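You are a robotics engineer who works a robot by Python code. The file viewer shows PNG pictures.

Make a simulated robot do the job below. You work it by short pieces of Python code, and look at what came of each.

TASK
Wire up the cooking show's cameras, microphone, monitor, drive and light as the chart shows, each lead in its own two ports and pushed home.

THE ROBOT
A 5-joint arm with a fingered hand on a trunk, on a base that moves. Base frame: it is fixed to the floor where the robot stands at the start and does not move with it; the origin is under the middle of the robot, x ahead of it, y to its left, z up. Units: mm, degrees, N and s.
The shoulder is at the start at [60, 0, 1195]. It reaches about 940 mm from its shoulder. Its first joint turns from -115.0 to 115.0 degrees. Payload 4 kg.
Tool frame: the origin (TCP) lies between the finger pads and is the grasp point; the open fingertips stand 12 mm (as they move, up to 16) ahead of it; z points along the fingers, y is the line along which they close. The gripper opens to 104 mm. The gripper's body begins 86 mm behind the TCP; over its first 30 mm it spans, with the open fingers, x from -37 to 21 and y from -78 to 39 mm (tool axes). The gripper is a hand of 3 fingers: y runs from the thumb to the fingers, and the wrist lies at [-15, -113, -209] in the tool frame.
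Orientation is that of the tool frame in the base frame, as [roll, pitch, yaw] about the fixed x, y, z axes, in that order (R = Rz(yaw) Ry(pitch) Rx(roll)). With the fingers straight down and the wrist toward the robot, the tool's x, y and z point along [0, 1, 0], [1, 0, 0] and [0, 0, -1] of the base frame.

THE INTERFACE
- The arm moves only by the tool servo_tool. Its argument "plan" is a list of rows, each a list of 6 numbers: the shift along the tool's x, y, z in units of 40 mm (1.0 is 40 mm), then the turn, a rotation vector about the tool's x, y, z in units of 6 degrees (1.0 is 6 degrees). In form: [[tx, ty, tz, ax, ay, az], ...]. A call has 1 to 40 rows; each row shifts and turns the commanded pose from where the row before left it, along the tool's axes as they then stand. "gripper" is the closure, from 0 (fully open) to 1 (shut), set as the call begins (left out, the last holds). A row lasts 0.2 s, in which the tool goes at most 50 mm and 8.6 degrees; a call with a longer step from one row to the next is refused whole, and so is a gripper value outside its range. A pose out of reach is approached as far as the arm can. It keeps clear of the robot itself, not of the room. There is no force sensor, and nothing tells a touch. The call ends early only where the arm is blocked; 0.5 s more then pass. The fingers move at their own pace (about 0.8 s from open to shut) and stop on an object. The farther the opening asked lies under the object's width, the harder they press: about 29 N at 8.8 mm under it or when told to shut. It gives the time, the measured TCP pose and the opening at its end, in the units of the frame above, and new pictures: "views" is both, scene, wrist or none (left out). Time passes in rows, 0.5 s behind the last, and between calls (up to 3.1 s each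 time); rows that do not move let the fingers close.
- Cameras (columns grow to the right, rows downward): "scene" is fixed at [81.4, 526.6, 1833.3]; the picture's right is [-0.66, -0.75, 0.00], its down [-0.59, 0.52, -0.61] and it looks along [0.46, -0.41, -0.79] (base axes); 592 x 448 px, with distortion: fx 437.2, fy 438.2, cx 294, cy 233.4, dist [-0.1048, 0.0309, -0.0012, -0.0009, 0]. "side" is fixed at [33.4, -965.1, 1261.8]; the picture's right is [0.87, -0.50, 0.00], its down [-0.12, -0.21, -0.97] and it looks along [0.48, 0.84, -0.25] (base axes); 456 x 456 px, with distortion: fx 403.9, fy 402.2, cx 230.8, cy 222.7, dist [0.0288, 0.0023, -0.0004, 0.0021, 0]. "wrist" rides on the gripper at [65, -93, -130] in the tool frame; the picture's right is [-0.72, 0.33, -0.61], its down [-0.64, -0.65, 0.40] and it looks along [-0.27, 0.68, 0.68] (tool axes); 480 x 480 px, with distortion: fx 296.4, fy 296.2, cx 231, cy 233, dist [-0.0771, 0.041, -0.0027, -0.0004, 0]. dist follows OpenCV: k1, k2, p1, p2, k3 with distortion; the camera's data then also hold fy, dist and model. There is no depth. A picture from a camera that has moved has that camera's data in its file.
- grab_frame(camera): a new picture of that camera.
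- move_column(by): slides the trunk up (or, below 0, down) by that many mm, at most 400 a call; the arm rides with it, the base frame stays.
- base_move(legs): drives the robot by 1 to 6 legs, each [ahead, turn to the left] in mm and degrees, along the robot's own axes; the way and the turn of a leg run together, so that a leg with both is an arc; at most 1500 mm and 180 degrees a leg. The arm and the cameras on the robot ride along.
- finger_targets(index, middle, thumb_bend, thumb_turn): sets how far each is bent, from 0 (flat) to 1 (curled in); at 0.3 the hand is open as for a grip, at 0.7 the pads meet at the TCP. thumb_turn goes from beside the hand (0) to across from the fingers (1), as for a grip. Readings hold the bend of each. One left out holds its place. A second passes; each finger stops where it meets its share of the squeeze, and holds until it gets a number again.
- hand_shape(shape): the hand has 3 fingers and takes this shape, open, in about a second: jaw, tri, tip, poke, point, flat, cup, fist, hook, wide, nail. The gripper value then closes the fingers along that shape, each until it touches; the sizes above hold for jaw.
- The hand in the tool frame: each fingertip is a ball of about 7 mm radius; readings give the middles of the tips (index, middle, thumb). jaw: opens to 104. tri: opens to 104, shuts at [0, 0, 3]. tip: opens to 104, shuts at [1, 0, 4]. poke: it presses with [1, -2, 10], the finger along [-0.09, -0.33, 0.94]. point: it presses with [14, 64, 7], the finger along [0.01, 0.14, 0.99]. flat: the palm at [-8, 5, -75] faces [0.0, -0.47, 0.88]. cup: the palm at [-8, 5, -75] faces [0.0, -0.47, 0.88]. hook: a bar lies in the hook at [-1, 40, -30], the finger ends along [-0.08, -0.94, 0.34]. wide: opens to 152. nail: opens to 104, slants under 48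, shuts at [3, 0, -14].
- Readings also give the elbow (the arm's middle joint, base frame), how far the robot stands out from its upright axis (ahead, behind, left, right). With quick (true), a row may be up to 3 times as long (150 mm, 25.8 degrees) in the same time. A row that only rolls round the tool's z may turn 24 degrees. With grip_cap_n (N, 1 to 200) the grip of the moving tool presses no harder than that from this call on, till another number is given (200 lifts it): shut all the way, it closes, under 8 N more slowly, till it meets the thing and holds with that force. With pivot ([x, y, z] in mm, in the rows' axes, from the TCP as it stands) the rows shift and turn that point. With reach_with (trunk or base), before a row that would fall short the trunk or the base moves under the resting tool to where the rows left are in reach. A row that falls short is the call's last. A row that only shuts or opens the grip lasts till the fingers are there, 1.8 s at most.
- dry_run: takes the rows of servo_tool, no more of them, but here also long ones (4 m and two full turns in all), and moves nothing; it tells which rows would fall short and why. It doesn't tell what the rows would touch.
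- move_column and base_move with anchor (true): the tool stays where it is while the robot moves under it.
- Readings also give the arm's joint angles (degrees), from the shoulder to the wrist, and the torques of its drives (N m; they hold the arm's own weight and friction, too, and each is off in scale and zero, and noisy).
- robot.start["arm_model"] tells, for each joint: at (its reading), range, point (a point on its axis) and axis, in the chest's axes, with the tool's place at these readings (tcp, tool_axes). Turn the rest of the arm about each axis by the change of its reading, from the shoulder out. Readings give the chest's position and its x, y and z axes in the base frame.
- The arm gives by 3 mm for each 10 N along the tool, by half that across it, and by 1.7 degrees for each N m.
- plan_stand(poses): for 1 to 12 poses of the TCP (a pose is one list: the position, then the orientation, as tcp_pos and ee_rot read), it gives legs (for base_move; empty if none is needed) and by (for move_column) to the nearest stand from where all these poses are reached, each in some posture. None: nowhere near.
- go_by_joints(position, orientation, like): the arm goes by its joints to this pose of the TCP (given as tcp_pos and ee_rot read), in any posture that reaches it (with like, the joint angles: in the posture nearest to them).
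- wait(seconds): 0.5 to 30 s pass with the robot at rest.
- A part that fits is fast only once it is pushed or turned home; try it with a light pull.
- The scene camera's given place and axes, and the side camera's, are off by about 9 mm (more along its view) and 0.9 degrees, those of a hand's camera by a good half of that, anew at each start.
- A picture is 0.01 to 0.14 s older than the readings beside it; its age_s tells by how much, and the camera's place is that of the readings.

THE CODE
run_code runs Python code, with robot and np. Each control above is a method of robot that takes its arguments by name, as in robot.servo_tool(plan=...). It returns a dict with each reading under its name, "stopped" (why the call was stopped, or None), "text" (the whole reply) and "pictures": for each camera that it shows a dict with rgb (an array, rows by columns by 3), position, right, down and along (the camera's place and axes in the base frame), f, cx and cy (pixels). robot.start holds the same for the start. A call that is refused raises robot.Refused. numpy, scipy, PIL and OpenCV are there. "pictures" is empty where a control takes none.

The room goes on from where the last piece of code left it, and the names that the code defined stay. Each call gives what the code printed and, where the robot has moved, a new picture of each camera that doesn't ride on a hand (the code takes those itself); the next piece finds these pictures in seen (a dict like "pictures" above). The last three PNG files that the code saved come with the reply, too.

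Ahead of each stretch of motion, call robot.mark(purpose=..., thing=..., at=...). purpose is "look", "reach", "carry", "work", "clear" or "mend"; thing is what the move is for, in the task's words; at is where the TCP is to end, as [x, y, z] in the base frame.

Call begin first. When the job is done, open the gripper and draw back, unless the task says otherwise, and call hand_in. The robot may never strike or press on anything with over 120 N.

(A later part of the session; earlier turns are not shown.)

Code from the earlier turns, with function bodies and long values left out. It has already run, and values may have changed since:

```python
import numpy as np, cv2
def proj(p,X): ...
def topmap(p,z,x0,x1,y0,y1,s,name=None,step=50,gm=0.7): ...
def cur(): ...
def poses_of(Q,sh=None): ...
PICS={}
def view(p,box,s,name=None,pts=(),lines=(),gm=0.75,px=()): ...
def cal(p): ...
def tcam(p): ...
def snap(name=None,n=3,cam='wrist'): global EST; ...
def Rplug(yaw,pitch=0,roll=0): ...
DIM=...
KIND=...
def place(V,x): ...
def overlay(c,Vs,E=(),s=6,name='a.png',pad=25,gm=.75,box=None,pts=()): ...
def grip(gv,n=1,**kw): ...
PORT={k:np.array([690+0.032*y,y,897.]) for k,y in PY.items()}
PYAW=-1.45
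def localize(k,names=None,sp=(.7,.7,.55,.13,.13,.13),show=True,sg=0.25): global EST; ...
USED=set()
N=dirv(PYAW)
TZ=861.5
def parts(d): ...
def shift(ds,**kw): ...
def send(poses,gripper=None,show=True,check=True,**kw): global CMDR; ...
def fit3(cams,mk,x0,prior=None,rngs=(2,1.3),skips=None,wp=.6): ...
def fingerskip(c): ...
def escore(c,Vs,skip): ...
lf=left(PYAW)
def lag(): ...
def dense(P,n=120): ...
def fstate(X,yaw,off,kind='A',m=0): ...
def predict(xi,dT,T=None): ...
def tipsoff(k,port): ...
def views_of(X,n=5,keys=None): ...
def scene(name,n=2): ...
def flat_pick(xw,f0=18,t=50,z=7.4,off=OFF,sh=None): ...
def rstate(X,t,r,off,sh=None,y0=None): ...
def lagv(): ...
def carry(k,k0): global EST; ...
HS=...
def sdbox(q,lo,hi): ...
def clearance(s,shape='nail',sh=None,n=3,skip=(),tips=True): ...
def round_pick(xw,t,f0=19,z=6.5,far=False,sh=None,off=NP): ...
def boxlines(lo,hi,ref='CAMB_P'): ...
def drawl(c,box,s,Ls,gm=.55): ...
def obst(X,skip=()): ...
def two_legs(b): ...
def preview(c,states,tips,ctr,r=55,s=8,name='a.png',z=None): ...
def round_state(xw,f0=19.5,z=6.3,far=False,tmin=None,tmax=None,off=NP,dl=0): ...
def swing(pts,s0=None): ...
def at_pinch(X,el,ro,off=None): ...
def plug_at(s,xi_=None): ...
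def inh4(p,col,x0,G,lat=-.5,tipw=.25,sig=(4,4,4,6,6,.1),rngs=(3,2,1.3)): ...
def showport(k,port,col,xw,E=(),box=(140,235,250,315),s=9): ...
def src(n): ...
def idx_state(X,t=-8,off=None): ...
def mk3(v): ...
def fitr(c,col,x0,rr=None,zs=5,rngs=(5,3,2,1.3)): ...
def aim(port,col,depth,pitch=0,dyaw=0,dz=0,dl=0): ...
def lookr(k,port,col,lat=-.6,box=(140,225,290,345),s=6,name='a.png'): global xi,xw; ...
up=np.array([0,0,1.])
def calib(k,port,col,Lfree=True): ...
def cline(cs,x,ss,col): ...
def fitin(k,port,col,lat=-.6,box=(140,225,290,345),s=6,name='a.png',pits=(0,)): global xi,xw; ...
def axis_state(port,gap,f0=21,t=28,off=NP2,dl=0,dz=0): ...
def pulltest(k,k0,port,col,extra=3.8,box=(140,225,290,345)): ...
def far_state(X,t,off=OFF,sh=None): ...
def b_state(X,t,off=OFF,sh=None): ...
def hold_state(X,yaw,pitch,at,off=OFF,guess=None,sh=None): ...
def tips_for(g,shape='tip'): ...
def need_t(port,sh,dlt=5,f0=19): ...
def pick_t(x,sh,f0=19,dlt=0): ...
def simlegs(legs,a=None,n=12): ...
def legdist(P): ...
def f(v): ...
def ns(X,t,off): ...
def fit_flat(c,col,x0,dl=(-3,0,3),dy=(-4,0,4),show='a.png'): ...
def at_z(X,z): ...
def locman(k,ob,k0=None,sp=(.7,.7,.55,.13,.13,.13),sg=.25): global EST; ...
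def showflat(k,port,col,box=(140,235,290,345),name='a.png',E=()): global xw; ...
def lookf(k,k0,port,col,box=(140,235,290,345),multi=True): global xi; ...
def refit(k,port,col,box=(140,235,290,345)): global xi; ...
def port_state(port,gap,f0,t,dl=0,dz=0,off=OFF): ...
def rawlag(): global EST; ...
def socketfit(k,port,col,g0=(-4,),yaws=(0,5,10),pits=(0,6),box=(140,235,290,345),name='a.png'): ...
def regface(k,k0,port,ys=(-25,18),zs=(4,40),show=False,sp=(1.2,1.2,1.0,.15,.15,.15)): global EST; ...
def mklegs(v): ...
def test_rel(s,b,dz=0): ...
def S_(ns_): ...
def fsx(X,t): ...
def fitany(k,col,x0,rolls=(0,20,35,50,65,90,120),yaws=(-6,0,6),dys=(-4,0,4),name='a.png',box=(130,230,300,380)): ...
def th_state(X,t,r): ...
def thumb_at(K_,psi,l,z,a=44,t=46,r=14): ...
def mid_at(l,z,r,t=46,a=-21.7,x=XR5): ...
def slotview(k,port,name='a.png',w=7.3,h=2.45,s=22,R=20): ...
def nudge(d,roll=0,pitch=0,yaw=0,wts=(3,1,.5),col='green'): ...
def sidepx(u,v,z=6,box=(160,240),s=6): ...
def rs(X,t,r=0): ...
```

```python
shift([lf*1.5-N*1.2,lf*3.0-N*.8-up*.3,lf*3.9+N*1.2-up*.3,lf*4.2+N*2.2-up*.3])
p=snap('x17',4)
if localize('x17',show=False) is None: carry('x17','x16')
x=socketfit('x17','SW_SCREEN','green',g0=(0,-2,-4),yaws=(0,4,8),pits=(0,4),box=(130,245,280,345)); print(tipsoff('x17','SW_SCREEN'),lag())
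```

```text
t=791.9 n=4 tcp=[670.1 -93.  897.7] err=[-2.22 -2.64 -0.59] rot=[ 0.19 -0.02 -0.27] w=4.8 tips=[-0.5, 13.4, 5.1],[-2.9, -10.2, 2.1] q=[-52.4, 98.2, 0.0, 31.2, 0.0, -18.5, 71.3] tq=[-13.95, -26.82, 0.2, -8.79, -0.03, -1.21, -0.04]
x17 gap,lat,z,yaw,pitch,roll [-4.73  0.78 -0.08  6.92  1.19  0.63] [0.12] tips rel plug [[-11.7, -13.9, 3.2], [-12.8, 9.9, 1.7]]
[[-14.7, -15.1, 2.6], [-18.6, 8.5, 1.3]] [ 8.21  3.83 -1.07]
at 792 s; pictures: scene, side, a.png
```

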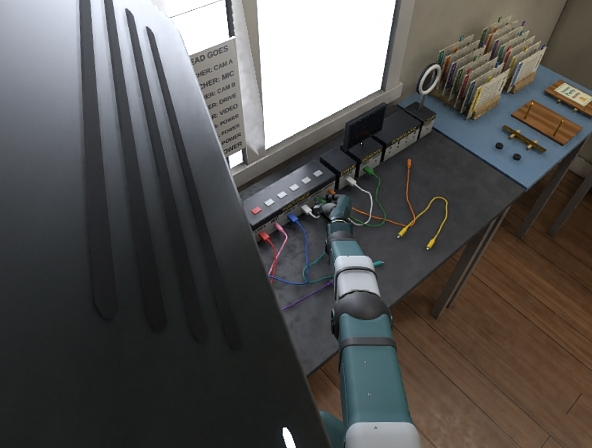

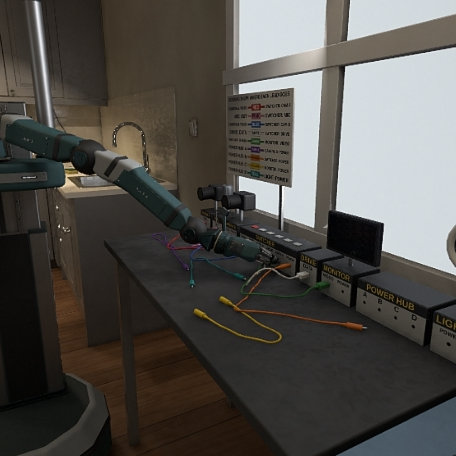

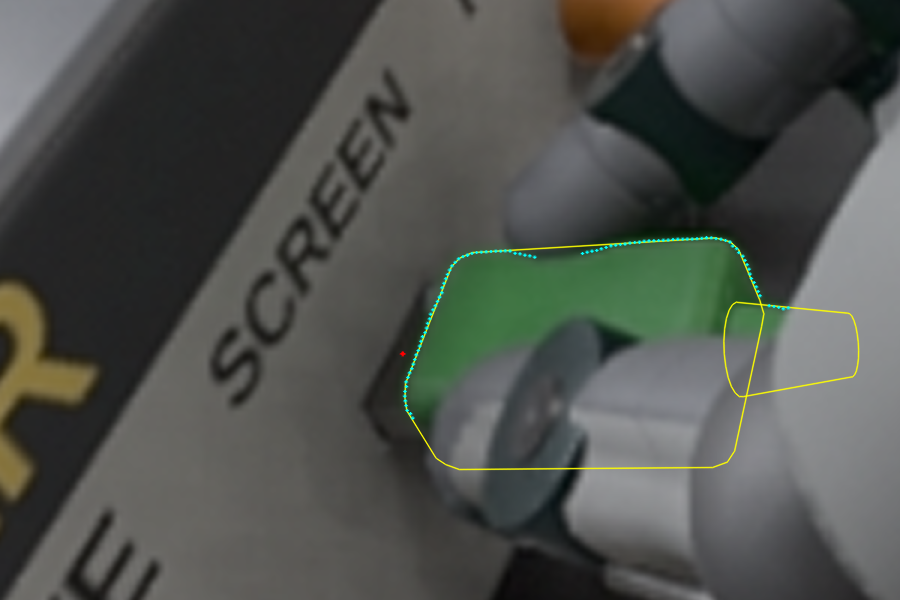

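```python
c=cal(PICS['x17']); view(c,(90,200,330,440),4,name='a.png')
s=cur(); print(clearance(s,'tip',n=4,skip=()))
ps=snap('sd415',6,'side'); view(ps,(225,230,315,300),11,name='b.png',gm=.6);
```

```text
[(4, 'thIP', 'SW_DRIVE'), (7, 'midPIP', 'SW_POWER'), (8, 'idxtip', 'boxes'), (9, 'thtip', 'boxes')]
at 792 s; pictures: a.png, b.png
```

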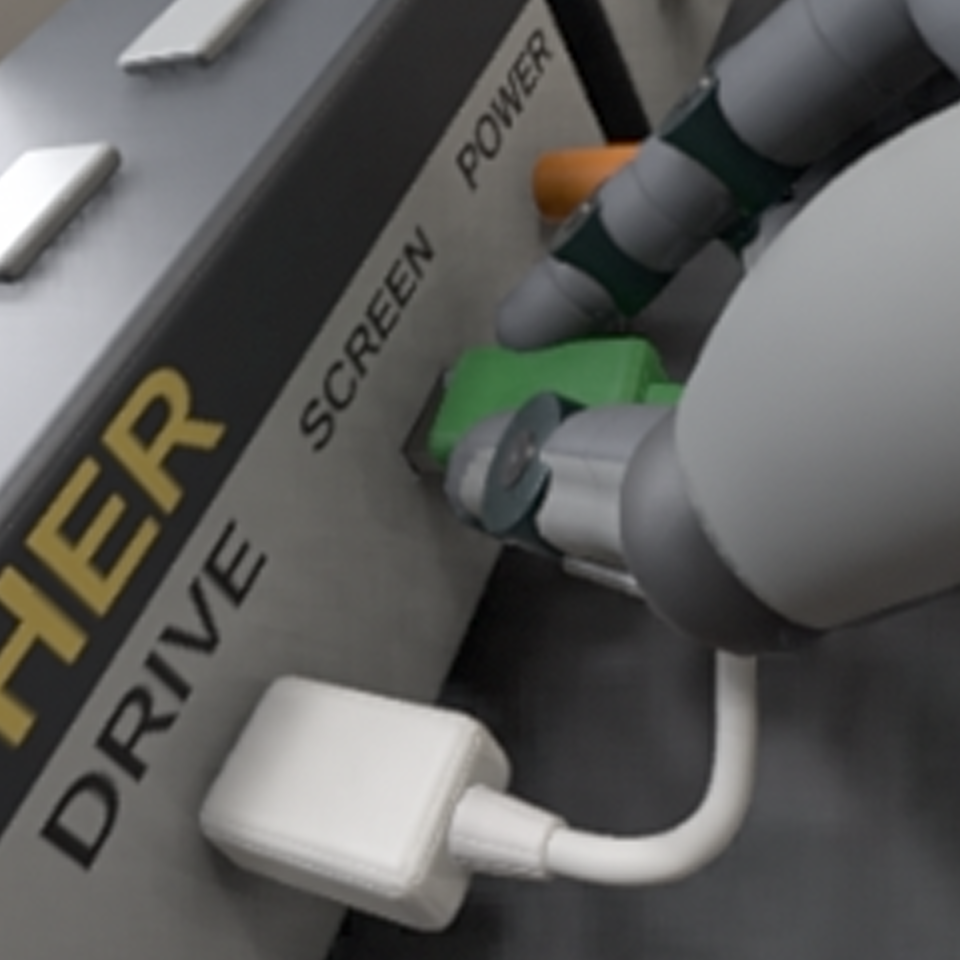

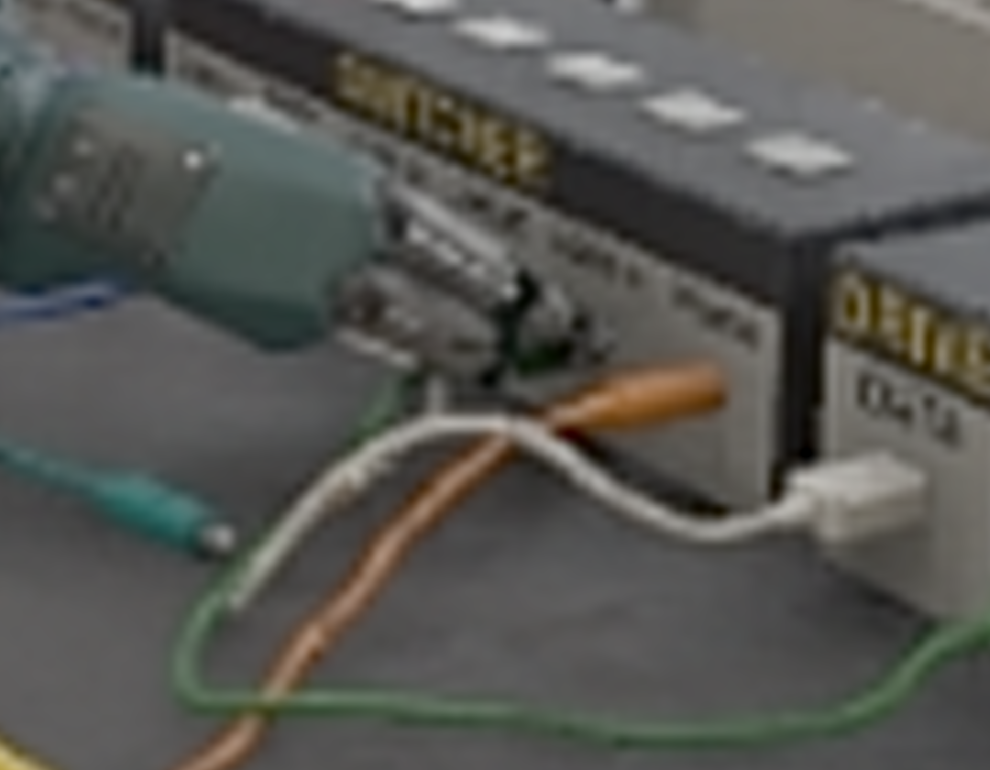

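```python
robot.mark(purpose='mend',thing='green lead',at=[float(v) for v in cur()[:3]-N*7])
L_=lagv()-N*1.3-lf*.8; shift([-L_*.6,-L_])
grip(.775,1,grip_cap_n=6)
p=snap('x18',4)
if localize('x18',show=False) is None: carry('x18','x17')
x=socketfit('x18','SW_SCREEN','green',g0=(-4,-6),yaws=(0,5,10),pits=(-6,0,8),box=(130,245,280,345)); print(tipsoff('x18','SW_SCREEN'),lag())
```

```text
t=792.5 n=2 tcp=[668.5 -93.8 898.6] err=[ 5.41  2.36 -0.55] rot=[0.29 0.05 0.3 ] w=4.8 tips=[-0.5, 13.4, 5.1],[-1.8, -10.9, 4.1] q=[-52.2, 97.1, 0.0, 33.5, 0.0, -19.5, 71.4] tq=[-5.68, -24.82, 0.26, -7.87, 0.0, -0.98, 0.01]
t=793.8 tcp=[670.6, -91.4, 898.0] w=25.2 tips=[[0.1, 18.9, 4.2], [-8.5, -4.8, -48.8], [-0.9, -20.7, 2.9]] bend=[0.6, 0.94, 0.61, 1.0] tq=[-0.1, -25.49, 0.12, -7.11, 0.01, -1.09, 0.06]
x18 gap,lat,z,yaw,pitch,roll [-3.21  0.1  -0.16 13.29  6.74  9.55] [0.19] tips rel plug [[-14.1, -13.8, 8.2], [-7.0, 24.2, -0.3]]
[[-14.0, -18.6, 3.6], [-15.8, 21.0, 2.4]] [-0.29 -1.17 -0.31]
at 794 s; pictures: scene, side, a.png
```

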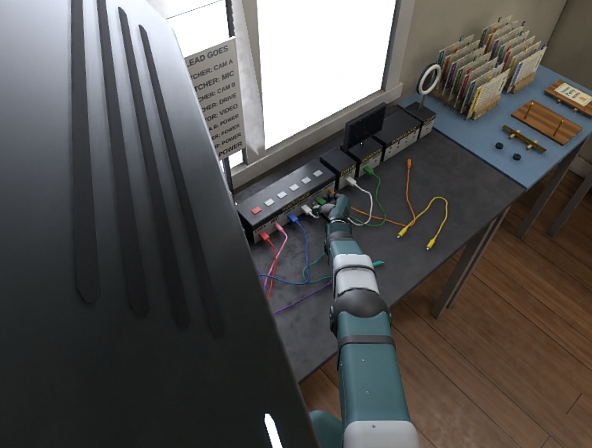

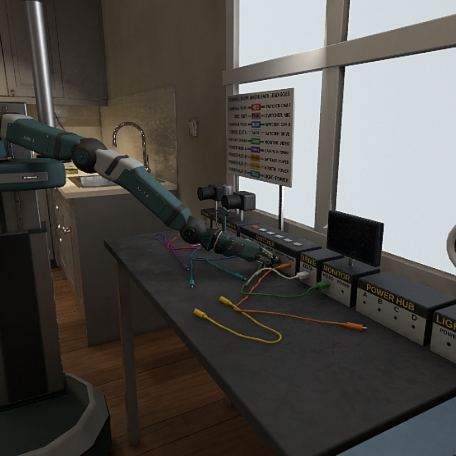

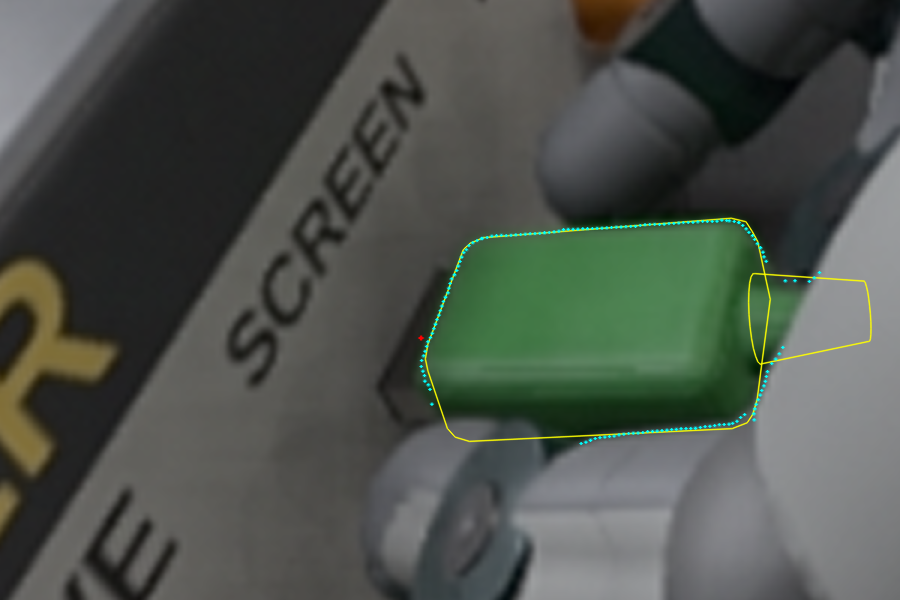

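```python
def socketfit2(k,port,col,starts,box=(140,235,290,345),name='a.png',sl=.5):
    c=cal(PICS[k]); d=DIM[KIND[col]]; Ps=parts(d); fs=fingerskip(tcam(PICS[k])); out=[]
    def X(v): return np.r_[PORT[port]+lf*v[1]+[0,0,v[2]]+Rplug(PYAW+v[3],v[4])[:,0]*v[0],PYAW+v[3],v[4],v[5]]
    def mk_(v):
        Vs=[place(V,X(v)) for V in Ps]; Vs[2]=place(Ps[2]*[.01,.3,.3]-[5,0,0],X(v)); return [Vs]
    for s_ in starts:
        try: x,sd,E,res=fit3([c],mk_,[s_[0],0,0,*s_[1:]],prior=lambda v:np.r_[v[1:3]/sl,v[3]/20,v[4]/20,v[5]/20],rngs=(3,2,1.2),skips=[fs])
        except Exception: continue
        out.append((escore(c,mk_(x)[0],fs),x,E,res))
    out.sort(key=lambda a:-a[0])
    for sc,x,E,res in out[:3]: print(round(sc,1),x,res,((c['P']+c['tips'][[0,2]]@c['R'].T-X(x)[:3])@Rplug(*X(x)[3:])).round(1).tolist())
    sc,x,E,res=out[0]; overlay(c,mk_(x)[0][:2],E[0],s=6,name=name,box=np.array(box),pts=[PORT[port]]); return x,X(x)
import itertools
x,XW=socketfit2('x18','SW_SCREEN','green',list(itertools.product((-4,-5.5),(6,12),(0,8),(0,10,20))),box=(130,245,280,345))
slotview('x18','SW_SCREEN','b.png')
```

```text
37.6 [-3.44  0.26  0.19 13.31  7.03 10.93] [0.15] [[-14.0, -13.8, 8.4], [-6.8, 24.0, -1.1]]
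37.5 [-3.45  0.21  0.24 13.21  7.26 10.93] [0.15] [[-13.9, -13.8, 8.4], [-6.8, 24.0, -1.1]]
37.4 [-3.44  0.24  0.23 13.37  7.27 11.  ] [0.14] [[-14.0, -13.8, 8.4], [-6.8, 24.0, -1.1]]
at 794 s; pictures: a.png, b.png
```

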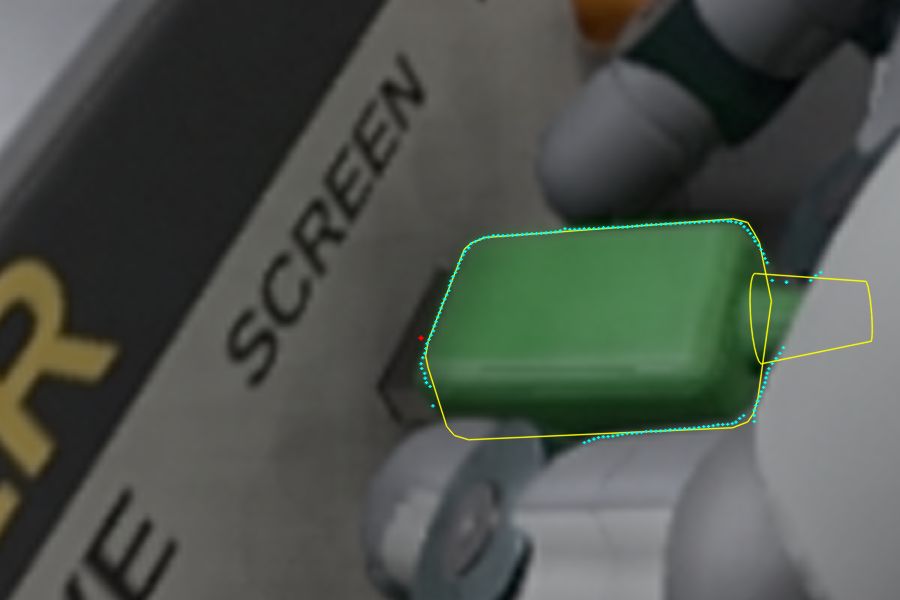

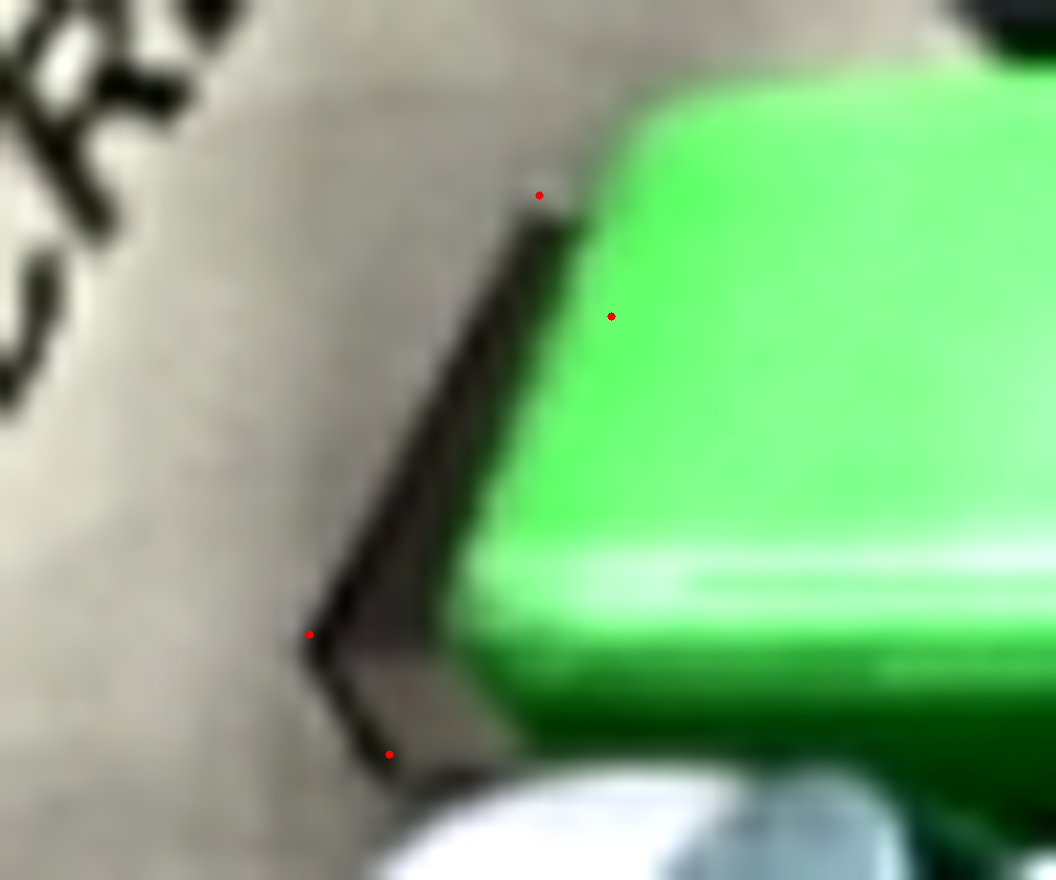

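```python
c=cal(PICS['x18']); u=np.ravel(proj(c,PORT['SW_SCREEN']))+[-.15,1.0]
ob=dict(PICS['x18'].get('ports',{})); ob['SW_SCREEN']=u; locman('x18',ob,k0='x18'); print(tipsoff('x18','SW_SCREEN'))
s2,y2=port_state('SW_SCREEN',4,19.5,62,dz=-1.0,off=np.array([-.4,-.9,3.5])); s0=cur(); print(y2,s2-s0,clearance(s2,'tip',n=3,tips=False))
W=[s0+(s2-s0)*.35+np.r_[-lf*3.2,0,0],s2+np.r_[-lf*3.6,0,0],s2+np.r_[-lf*1.5,0,0],s2]
send(poses_of(W))
p=snap('x19',4)
if localize('x19',show=False) is None: carry('x19','x18')
x,XW=socketfit2('x19','SW_SCREEN','green',list(itertools.product((-4,-5.5),(4,10),(0,8),(0,8))),box=(130,245,280,345)); print(tipsoff('x19','SW_SCREEN'))
```

```text
locman [ 0.09 -0.58  0.14  0.06 -0.    0.01]
[[-13.9, -19.2, 3.7], [-15.7, 20.4, 2.5]]
-1.9019907445327502 [-8.68 -0.38 -4.16  1.06  0.85] [(1, 'thIP', 'SW_DRIVE'), (10, 'idxPIP', 'SW_POWER'), (11, 'midPIP', 'SW_POWER')]
t=795.1 n=4 tcp=[661.9 -92.  892.6] err=[-0.86  0.36 -1.36] rot=[0.1  0.2  0.08] w=24.8 tips=[0.1, 18.9, 4.2],[-0.2, -20.3, 3.0] q=[-51.9, 95.9, 0.0, 36.2, 0.0, -19.8, 72.2] tq=[-0.63, -24.97, 0.18, -6.94, -0.02, -1.07, 0.08]
32.4 [-3.96  0.79 -0.6   7.95  6.42  5.  ] [0.09] [[-21.3, -17.0, 3.1], [-16.8, 21.8, -0.5]]
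32.3 [-3.93  0.78 -0.67  7.88  6.23  4.79] [0.09] [[-21.3, -17.0, 3.0], [-16.8, 21.8, -0.4]]
32.2 [-3.94  0.78 -0.65  7.86  6.3   4.75] [0.1] [[-21.3, -17.0, 3.0], [-16.8, 21.8, -0.4]]
[[-22.7, -19.8, -1.8], [-23.6, 19.5, -1.5]]
at 795 s; pictures: scene, side, a.png
```

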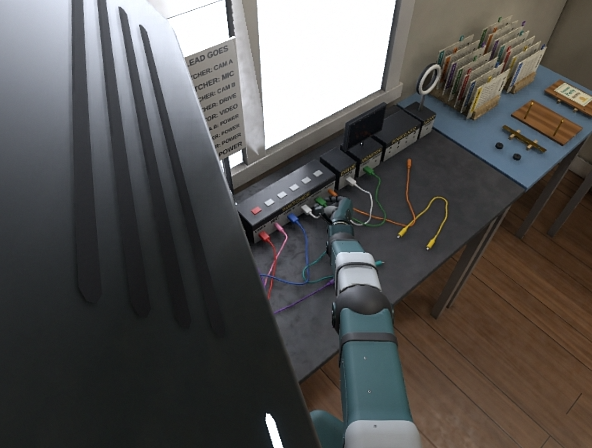

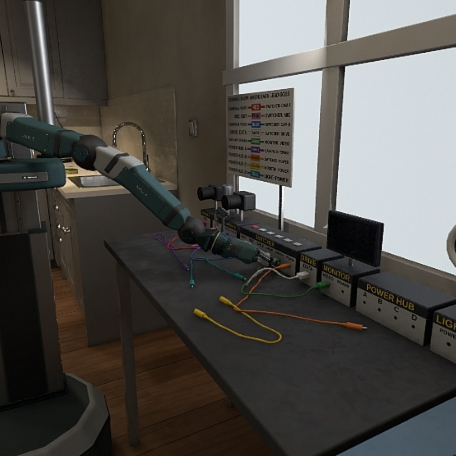

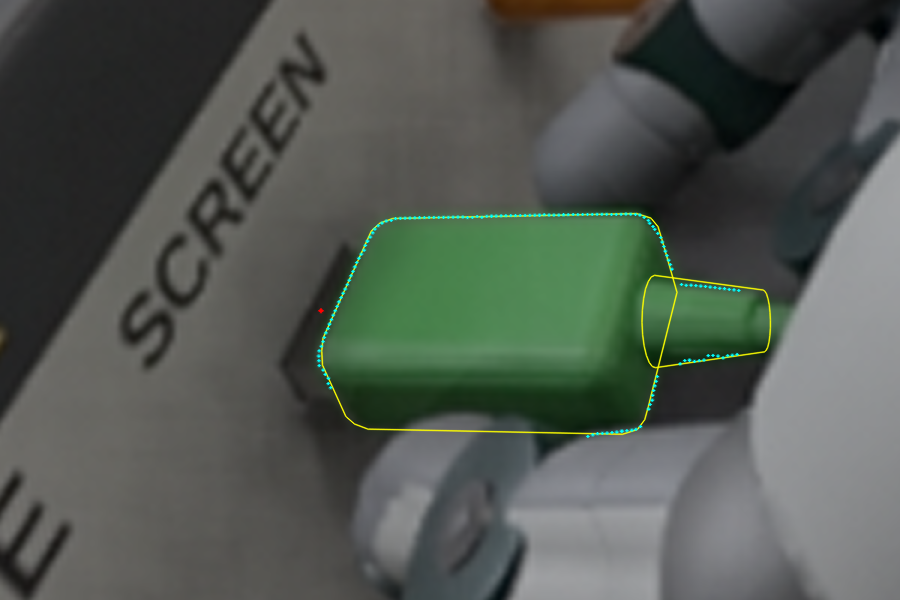

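```python
robot.mark(purpose='work',thing='green lead',at=[float(v) for v in cur()[:3]+N*4])
shift([lf*1.3])
grip(1.0,1,grip_cap_n=6)
shift([up*1.4+N*.5,up*2.2+N*1.2])
p=snap('x20',4)
if localize('x20',show=False) is None: carry('x20','x19')
x,XW=socketfit2('x20','SW_SCREEN','green',list(itertools.product((-3,-5),(-3,3),(0,5),(0,))),box=(130,245,280,345)); print(tipsoff('x20','SW_SCREEN'),lag())
```

```text
t=795.8 n=1 tcp=[662.6 -91.1 892.5] err=[-0.33 -0.09 -0.53] rot=[ 0.12 -0.02 -0.06] w=24.8 tips=[0.1, 18.9, 4.2],[-0.2, -20.3, 3.0] q=[-52.0, 95.6, 0.0, 36.7, 0.0, -20.1, 72.2] tq=[-0.49, -25.04, 0.14, -7.12, 0.01, -1.05, 0.07]
t=797.2 tcp=[663.2, -92.7, 893.2] w=14.2 tips=[[0.1, 14.6, 4.7], [-7.7, -3.0, -52.7], [-0.2, -14.6, 2.4]] bend=[0.64, 0.96, 0.64, 1.0] tq=[-0.99, -24.25, 0.09, -7.28, 0.02, -0.88, 0.04]
t=798.1 n=2 tcp=[663.9 -91.7 895.8] err=[-0.5   1.03  0.4 ] rot=[ 0.11 -0.02 -0.04] w=15.3 tips=[0.1, 14.6, 4.7],[-0.2, -14.6, 2.4] q=[-52.1, 95.1, 0.0, 37.4, 0.0, -20.1, 72.3] tq=[-1.59, -26.57, 0.11, -8.24, -0.07, -1.38, 0.1]
34.6 [-3.78  0.01 -0.35  1.34  0.69  1.  ] [0.08] [[-18.0, -14.3, 1.3], [-19.3, 15.0, 1.8]]
34.6 [-3.76  0.01 -0.37  1.37  0.69  1.  ] [0.09] [[-18.0, -14.2, 1.3], [-19.3, 15.0, 1.8]]
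34.6 [-3.76 -0.   -0.37  1.38  0.71  1.07] [0.09] [[-18.0, -14.2, 1.4], [-19.3, 15.0, 1.8]]
[[-21.5, -14.8, 0.5], [-23.4, 14.4, 1.4]] [0.35 0.14 0.4 ]
at 798 s; pictures: scene, side, a.png
```

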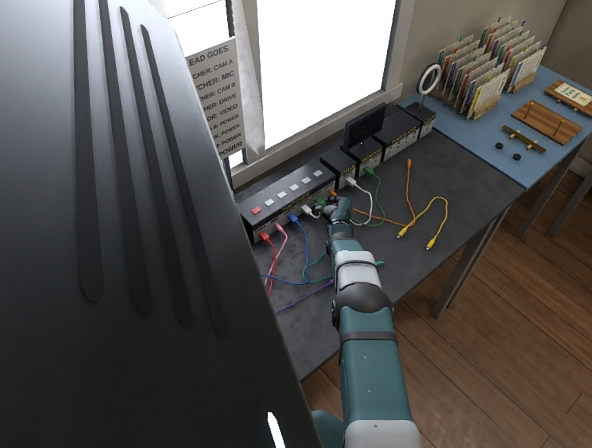

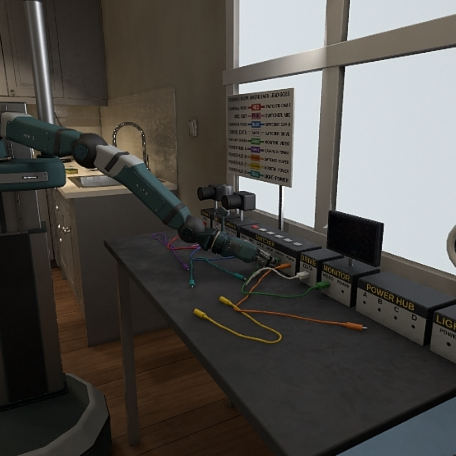

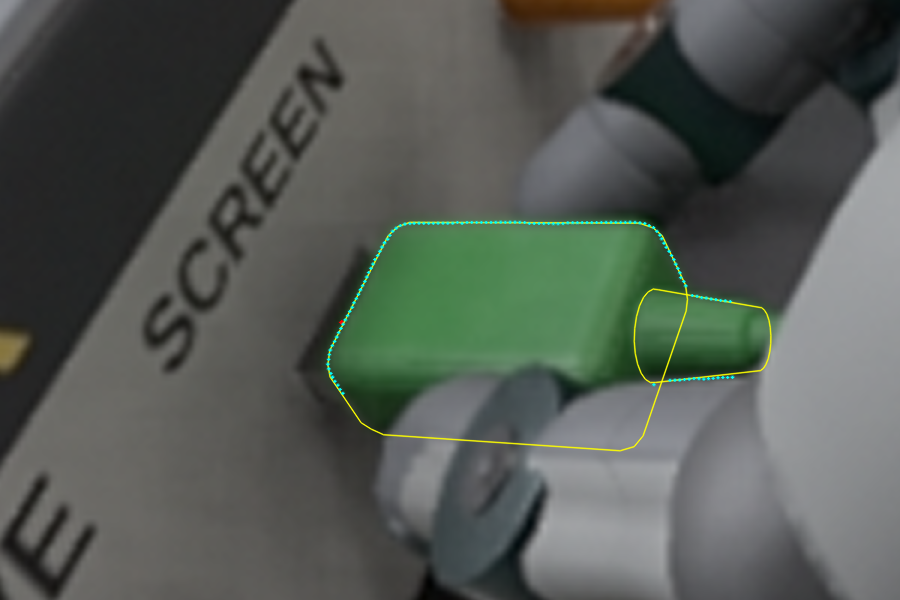

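```python
grip(1.0,1,grip_cap_n=200)
shift([N*2+lf*.5,N*5+lf*1.4-up*.3,N*8.5+lf*2.4-up*.6,N*11+lf*3.1-up*.8])
p=snap('x21',4)
if localize('x21',show=False) is None: carry('x21','x20')
x=socketfit('x21','SW_SCREEN','green',g0=(0,-2,-4),yaws=(0,4),pits=(0,),box=(130,245,280,345)); print(tipsoff('x21','SW_SCREEN'),lag())
```

```text
t=798.8 tcp=[664.0, -91.7, 896.2] w=12.3 tips=[[0.9, 14.5, 4.2], [-8.2, -2.1, -57.3], [0.3, -12.6, 2.0]] bend=[0.64, 1.0, 0.65, 1.0] tq=[-1.59, -26.76, 0.14, -7.9, 0.01, -1.43, 0.05]
t=799.9 n=4 tcp=[669.  -92.9 895.9] err=[-6.07 -4.02  0.5 ] rot=[ 0.18  0.21 -0.22] w=11.1 tips=[0.2, 13.8, 4.3],[-0.1, -13.4, 1.6] q=[-52.5, 97.1, 0.0, 33.0, 0.0, -17.6, 72.2] tq=[-10.92, -28.63, 0.29, -10.28, 0.01, -1.88, 0.05]
x21 gap,lat,z,yaw,pitch,roll [ 0.2  -0.3  -0.25  1.54  1.19  0.66] [0.07] tips rel plug [[-16.3, -13.2, 0.9], [-18.1, 14.1, 1.9]]
[[-15.8, -13.9, 0.2], [-18.3, 13.3, 1.4]] [ 5.35  2.79 -0.76]
at 800 s; pictures: scene, side, a.png
```

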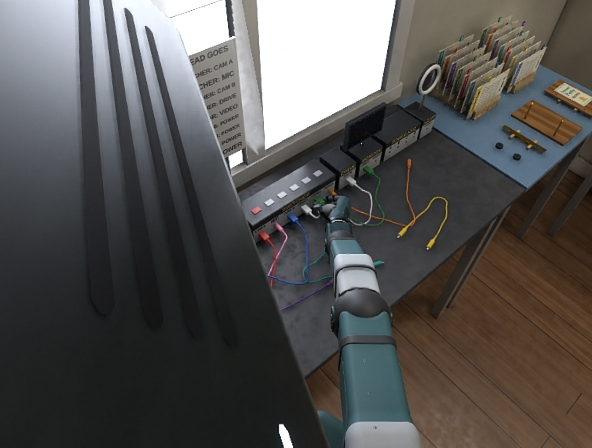

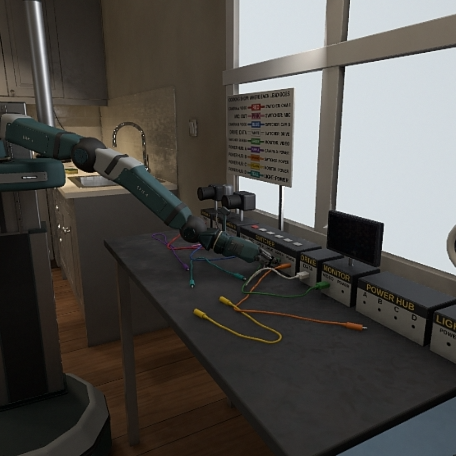

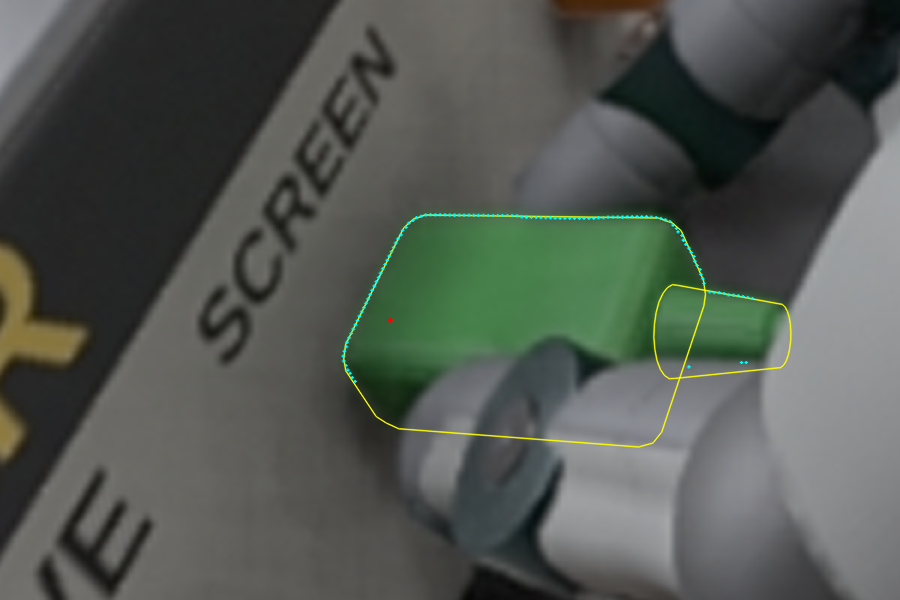

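```python
robot.mark(purpose='work',thing='green lead',at=[float(v) for v in cur()[:3]-N*3])
L_=lagv(); shift([-L_*.6,-L_-N*2,-L_-N*4.3])
p=snap('x22',3)
if localize('x22',show=False) is None: carry('x22','x21')
x=socketfit('x22','SW_SCREEN','green',g0=(0,-2,-4),yaws=(0,4),pits=(0,),box=(130,245,280,345)); print(tipsoff('x22','SW_SCREEN'),lag())
cs=scene('s416',4); topmap(cs,TZ+3,300,760,-660,250,1.7,name='b.png');
```

```text
t=800.8 n=3 tcp=[667.3 -91.5 896.2] err=[7.48 2.84 0.32] rot=[-0.09 -0.01  0.39] w=10.7 tips=[0.2, 13.8, 4.3],[-0.4, -13.7, 3.6] q=[-52.1, 95.6, 0.0, 36.0, 0.0, -19.1, 72.2] tq=[1.45, -25.37, 0.16, -6.7, -0.02, -1.1, 0.02]
x22 gap,lat,z,yaw,pitch,roll [-0.35  0.4  -0.68  1.39 -0.76  1.28] [0.06] tips rel plug [[-18.5, -13.3, 1.1], [-18.6, 14.2, 0.5]]
[[-18.5, -13.4, 0.4], [-19.3, 14.1, 0.4]] [-1.82  0.2   0.45]
at 801 s; pictures: scene, side, a.png, b.png
```

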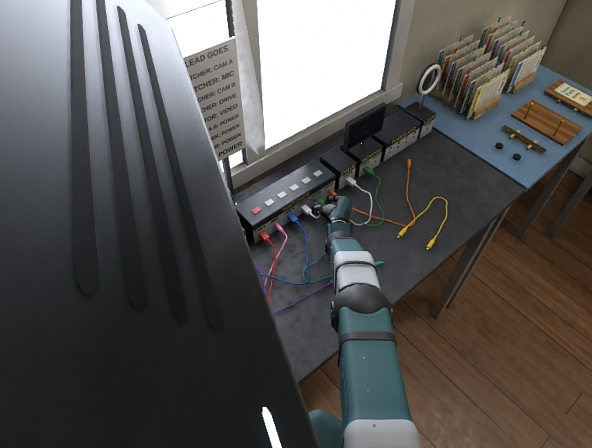

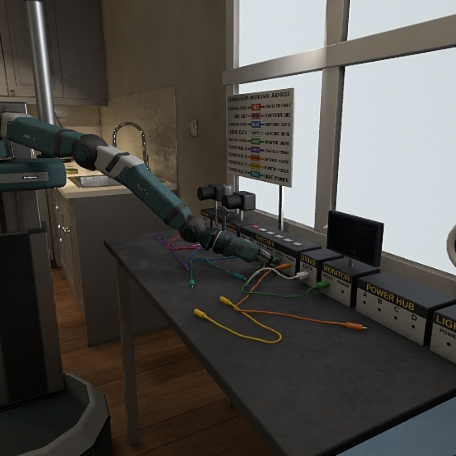

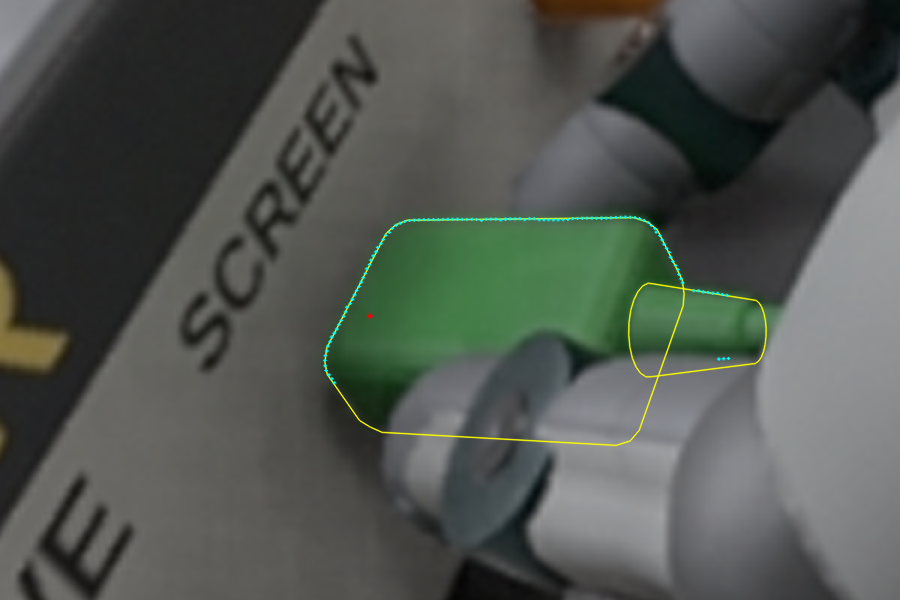

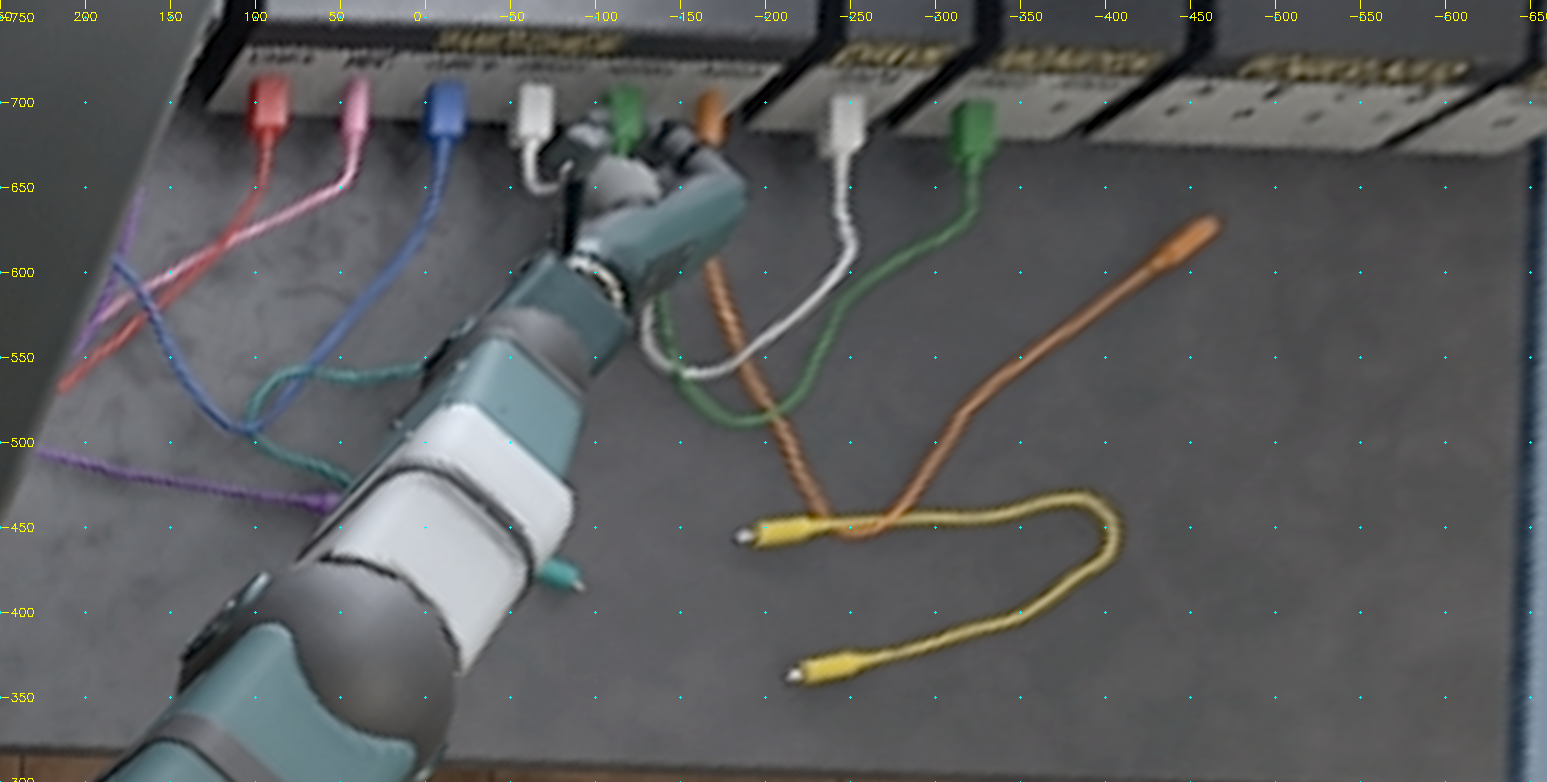

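```python
USED.add('SW_SCREEN') if isinstance(USED,set) else USED.append('SW_SCREEN')
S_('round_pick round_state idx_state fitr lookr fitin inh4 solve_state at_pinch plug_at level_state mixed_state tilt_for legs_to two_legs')
print(HS['nail'])
for k in PICS:
    p_=PICS[k]
    if isinstance(p_,dict) and 'st' in p_ and p_['st'].get('shape')=='nail' and k[0] in 'jklmnopq': print(k,p_['st']['time'],p_['st']['tcp_pos'],p_['st']['gripper_width'],p_['st']['fingertips'][0],p_['st']['fingertips'][2],np.round(p_['st']['joint angles'])[[0,5,6]])
```

```text
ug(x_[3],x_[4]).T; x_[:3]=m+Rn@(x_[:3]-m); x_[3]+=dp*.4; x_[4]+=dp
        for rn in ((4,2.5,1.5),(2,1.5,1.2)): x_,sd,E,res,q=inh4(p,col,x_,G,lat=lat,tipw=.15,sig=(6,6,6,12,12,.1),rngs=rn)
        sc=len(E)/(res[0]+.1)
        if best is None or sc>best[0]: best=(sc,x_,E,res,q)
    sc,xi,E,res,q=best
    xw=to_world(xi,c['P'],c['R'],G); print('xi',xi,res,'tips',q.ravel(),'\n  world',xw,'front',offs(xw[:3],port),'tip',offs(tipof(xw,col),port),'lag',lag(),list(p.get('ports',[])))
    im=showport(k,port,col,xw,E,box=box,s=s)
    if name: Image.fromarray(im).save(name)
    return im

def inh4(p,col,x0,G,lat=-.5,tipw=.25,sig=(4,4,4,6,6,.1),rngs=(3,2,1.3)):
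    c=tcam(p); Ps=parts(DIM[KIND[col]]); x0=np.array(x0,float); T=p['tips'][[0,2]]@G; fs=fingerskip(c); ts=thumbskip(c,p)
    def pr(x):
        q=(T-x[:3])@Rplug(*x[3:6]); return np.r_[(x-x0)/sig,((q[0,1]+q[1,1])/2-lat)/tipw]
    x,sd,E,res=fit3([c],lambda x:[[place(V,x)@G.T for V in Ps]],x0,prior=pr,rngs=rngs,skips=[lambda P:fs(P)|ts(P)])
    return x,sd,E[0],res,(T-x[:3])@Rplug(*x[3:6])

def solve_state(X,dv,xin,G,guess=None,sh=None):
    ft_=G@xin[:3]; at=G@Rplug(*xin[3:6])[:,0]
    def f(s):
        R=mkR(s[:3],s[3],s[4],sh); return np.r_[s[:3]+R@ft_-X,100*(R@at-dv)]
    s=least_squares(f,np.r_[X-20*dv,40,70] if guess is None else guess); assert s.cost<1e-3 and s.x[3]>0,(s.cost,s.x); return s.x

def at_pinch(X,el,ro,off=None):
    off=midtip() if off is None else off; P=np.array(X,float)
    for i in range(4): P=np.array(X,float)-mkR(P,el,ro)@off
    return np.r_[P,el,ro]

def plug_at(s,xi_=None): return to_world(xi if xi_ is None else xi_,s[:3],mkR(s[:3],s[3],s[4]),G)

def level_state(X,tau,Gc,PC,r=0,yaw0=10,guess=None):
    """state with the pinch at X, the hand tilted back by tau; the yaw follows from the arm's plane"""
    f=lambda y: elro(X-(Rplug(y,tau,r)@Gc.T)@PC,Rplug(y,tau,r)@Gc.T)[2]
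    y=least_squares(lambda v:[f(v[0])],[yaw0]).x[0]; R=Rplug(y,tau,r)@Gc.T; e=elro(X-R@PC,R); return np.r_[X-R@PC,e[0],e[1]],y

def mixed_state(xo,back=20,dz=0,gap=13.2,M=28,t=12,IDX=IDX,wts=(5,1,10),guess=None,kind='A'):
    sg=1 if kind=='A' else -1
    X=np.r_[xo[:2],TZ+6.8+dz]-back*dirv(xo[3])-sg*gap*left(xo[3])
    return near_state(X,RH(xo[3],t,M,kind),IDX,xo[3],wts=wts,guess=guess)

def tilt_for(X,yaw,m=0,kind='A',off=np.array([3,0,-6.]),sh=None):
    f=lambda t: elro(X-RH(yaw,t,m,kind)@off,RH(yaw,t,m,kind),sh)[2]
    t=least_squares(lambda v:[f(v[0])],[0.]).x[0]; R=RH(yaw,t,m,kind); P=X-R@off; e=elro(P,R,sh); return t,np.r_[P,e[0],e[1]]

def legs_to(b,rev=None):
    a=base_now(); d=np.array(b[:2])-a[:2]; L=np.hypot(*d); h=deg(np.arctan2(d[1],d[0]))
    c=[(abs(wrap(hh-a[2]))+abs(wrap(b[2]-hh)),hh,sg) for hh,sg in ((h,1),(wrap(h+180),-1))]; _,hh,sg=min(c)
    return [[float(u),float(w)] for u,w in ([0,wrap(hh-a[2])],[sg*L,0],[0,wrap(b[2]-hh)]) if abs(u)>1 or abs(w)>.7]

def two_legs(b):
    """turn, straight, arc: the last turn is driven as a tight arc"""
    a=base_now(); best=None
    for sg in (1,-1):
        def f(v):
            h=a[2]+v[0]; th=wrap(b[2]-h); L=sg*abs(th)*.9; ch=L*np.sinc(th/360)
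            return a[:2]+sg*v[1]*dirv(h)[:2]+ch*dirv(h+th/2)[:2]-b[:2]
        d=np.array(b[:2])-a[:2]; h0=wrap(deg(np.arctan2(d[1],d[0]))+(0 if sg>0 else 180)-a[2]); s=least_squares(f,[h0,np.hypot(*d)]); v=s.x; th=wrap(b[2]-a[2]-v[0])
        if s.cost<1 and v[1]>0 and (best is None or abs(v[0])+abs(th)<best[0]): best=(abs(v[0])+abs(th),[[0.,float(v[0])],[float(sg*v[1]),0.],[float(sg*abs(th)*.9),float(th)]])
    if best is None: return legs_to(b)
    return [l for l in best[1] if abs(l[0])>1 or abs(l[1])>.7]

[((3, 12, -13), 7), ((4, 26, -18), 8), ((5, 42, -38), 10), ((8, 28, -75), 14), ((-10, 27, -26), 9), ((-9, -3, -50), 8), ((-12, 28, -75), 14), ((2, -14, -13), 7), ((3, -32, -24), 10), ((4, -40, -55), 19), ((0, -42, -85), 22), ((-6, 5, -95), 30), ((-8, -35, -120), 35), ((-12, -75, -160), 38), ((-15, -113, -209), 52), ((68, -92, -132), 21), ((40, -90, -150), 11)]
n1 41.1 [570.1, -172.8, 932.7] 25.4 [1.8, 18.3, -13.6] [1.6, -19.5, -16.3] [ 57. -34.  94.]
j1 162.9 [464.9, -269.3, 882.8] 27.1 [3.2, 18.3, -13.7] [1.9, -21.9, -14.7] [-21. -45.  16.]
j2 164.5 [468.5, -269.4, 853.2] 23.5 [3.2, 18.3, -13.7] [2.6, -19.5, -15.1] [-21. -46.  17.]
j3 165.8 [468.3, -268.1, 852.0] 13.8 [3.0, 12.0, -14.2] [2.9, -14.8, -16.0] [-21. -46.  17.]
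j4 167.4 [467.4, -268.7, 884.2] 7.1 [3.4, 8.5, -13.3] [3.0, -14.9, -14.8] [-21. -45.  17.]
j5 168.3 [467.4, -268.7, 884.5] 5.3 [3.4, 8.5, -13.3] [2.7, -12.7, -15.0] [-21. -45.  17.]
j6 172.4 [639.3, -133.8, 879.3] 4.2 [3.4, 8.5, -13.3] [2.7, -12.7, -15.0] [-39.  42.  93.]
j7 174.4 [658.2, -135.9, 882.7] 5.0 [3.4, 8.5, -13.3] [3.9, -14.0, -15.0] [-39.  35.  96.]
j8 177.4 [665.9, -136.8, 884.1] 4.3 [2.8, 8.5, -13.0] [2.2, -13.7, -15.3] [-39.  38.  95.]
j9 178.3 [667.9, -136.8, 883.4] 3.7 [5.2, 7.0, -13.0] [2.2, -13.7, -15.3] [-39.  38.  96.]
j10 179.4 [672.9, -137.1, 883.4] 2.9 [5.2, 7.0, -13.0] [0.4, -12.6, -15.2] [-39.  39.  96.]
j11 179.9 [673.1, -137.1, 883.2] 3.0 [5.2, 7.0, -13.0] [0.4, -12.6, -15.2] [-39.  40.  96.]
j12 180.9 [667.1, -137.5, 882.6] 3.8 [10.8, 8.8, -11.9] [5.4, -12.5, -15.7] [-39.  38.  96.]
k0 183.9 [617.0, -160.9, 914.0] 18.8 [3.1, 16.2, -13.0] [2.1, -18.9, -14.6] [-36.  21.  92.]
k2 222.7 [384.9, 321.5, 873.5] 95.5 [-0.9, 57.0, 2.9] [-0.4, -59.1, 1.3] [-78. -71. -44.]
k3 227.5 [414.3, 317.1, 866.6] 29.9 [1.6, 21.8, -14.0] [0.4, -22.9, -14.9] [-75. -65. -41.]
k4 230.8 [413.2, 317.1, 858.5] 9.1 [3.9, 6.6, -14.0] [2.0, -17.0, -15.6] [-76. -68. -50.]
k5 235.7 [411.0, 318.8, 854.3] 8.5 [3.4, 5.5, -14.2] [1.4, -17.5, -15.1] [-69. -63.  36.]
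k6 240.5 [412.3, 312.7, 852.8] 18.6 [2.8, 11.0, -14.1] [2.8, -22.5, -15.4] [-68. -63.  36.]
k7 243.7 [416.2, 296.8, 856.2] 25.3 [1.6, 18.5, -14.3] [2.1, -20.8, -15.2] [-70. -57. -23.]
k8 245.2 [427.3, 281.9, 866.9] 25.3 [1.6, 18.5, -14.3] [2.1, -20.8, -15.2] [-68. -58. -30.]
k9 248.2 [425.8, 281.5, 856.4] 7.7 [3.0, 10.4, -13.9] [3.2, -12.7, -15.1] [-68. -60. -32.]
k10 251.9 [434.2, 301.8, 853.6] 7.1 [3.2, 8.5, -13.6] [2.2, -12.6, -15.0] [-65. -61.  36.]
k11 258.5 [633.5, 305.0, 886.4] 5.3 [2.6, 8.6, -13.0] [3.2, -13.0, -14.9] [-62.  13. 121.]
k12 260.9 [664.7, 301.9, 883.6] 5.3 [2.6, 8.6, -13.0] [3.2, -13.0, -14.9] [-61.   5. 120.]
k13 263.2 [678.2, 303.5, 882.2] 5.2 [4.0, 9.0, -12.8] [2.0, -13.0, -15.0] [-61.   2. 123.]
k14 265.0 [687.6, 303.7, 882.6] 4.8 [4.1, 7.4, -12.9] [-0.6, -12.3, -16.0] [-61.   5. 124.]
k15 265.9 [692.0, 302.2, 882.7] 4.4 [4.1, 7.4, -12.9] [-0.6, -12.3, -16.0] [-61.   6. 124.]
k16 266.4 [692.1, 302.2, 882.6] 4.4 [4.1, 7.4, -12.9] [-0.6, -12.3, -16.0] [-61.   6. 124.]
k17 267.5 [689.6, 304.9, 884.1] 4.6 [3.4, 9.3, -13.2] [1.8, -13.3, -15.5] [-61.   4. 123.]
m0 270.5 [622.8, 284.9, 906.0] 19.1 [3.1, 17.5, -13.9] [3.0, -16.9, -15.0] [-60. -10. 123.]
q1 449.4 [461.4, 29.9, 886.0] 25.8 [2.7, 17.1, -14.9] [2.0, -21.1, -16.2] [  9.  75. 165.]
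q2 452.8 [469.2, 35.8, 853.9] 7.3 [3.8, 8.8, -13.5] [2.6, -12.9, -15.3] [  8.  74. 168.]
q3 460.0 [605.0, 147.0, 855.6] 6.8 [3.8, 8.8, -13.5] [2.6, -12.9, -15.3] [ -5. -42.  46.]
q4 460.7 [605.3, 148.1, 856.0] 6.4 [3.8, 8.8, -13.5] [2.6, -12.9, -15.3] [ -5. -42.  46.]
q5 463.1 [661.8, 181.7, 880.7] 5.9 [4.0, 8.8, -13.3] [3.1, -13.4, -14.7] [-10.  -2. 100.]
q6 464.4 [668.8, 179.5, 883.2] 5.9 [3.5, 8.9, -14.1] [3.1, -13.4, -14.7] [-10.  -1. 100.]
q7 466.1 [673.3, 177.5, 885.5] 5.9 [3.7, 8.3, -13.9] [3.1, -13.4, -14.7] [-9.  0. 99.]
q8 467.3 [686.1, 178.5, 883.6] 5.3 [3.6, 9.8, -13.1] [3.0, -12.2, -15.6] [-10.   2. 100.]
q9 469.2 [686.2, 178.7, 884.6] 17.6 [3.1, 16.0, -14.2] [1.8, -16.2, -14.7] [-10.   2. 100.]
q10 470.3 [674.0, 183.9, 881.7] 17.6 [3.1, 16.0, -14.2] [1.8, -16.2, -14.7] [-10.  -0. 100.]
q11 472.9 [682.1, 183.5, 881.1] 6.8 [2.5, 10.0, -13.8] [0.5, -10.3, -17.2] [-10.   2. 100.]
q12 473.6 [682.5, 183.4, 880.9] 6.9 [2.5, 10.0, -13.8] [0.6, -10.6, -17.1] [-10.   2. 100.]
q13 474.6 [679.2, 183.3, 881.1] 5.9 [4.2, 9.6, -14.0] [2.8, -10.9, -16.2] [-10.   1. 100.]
at 801 s; pictures: none, as the robot has not moved
```

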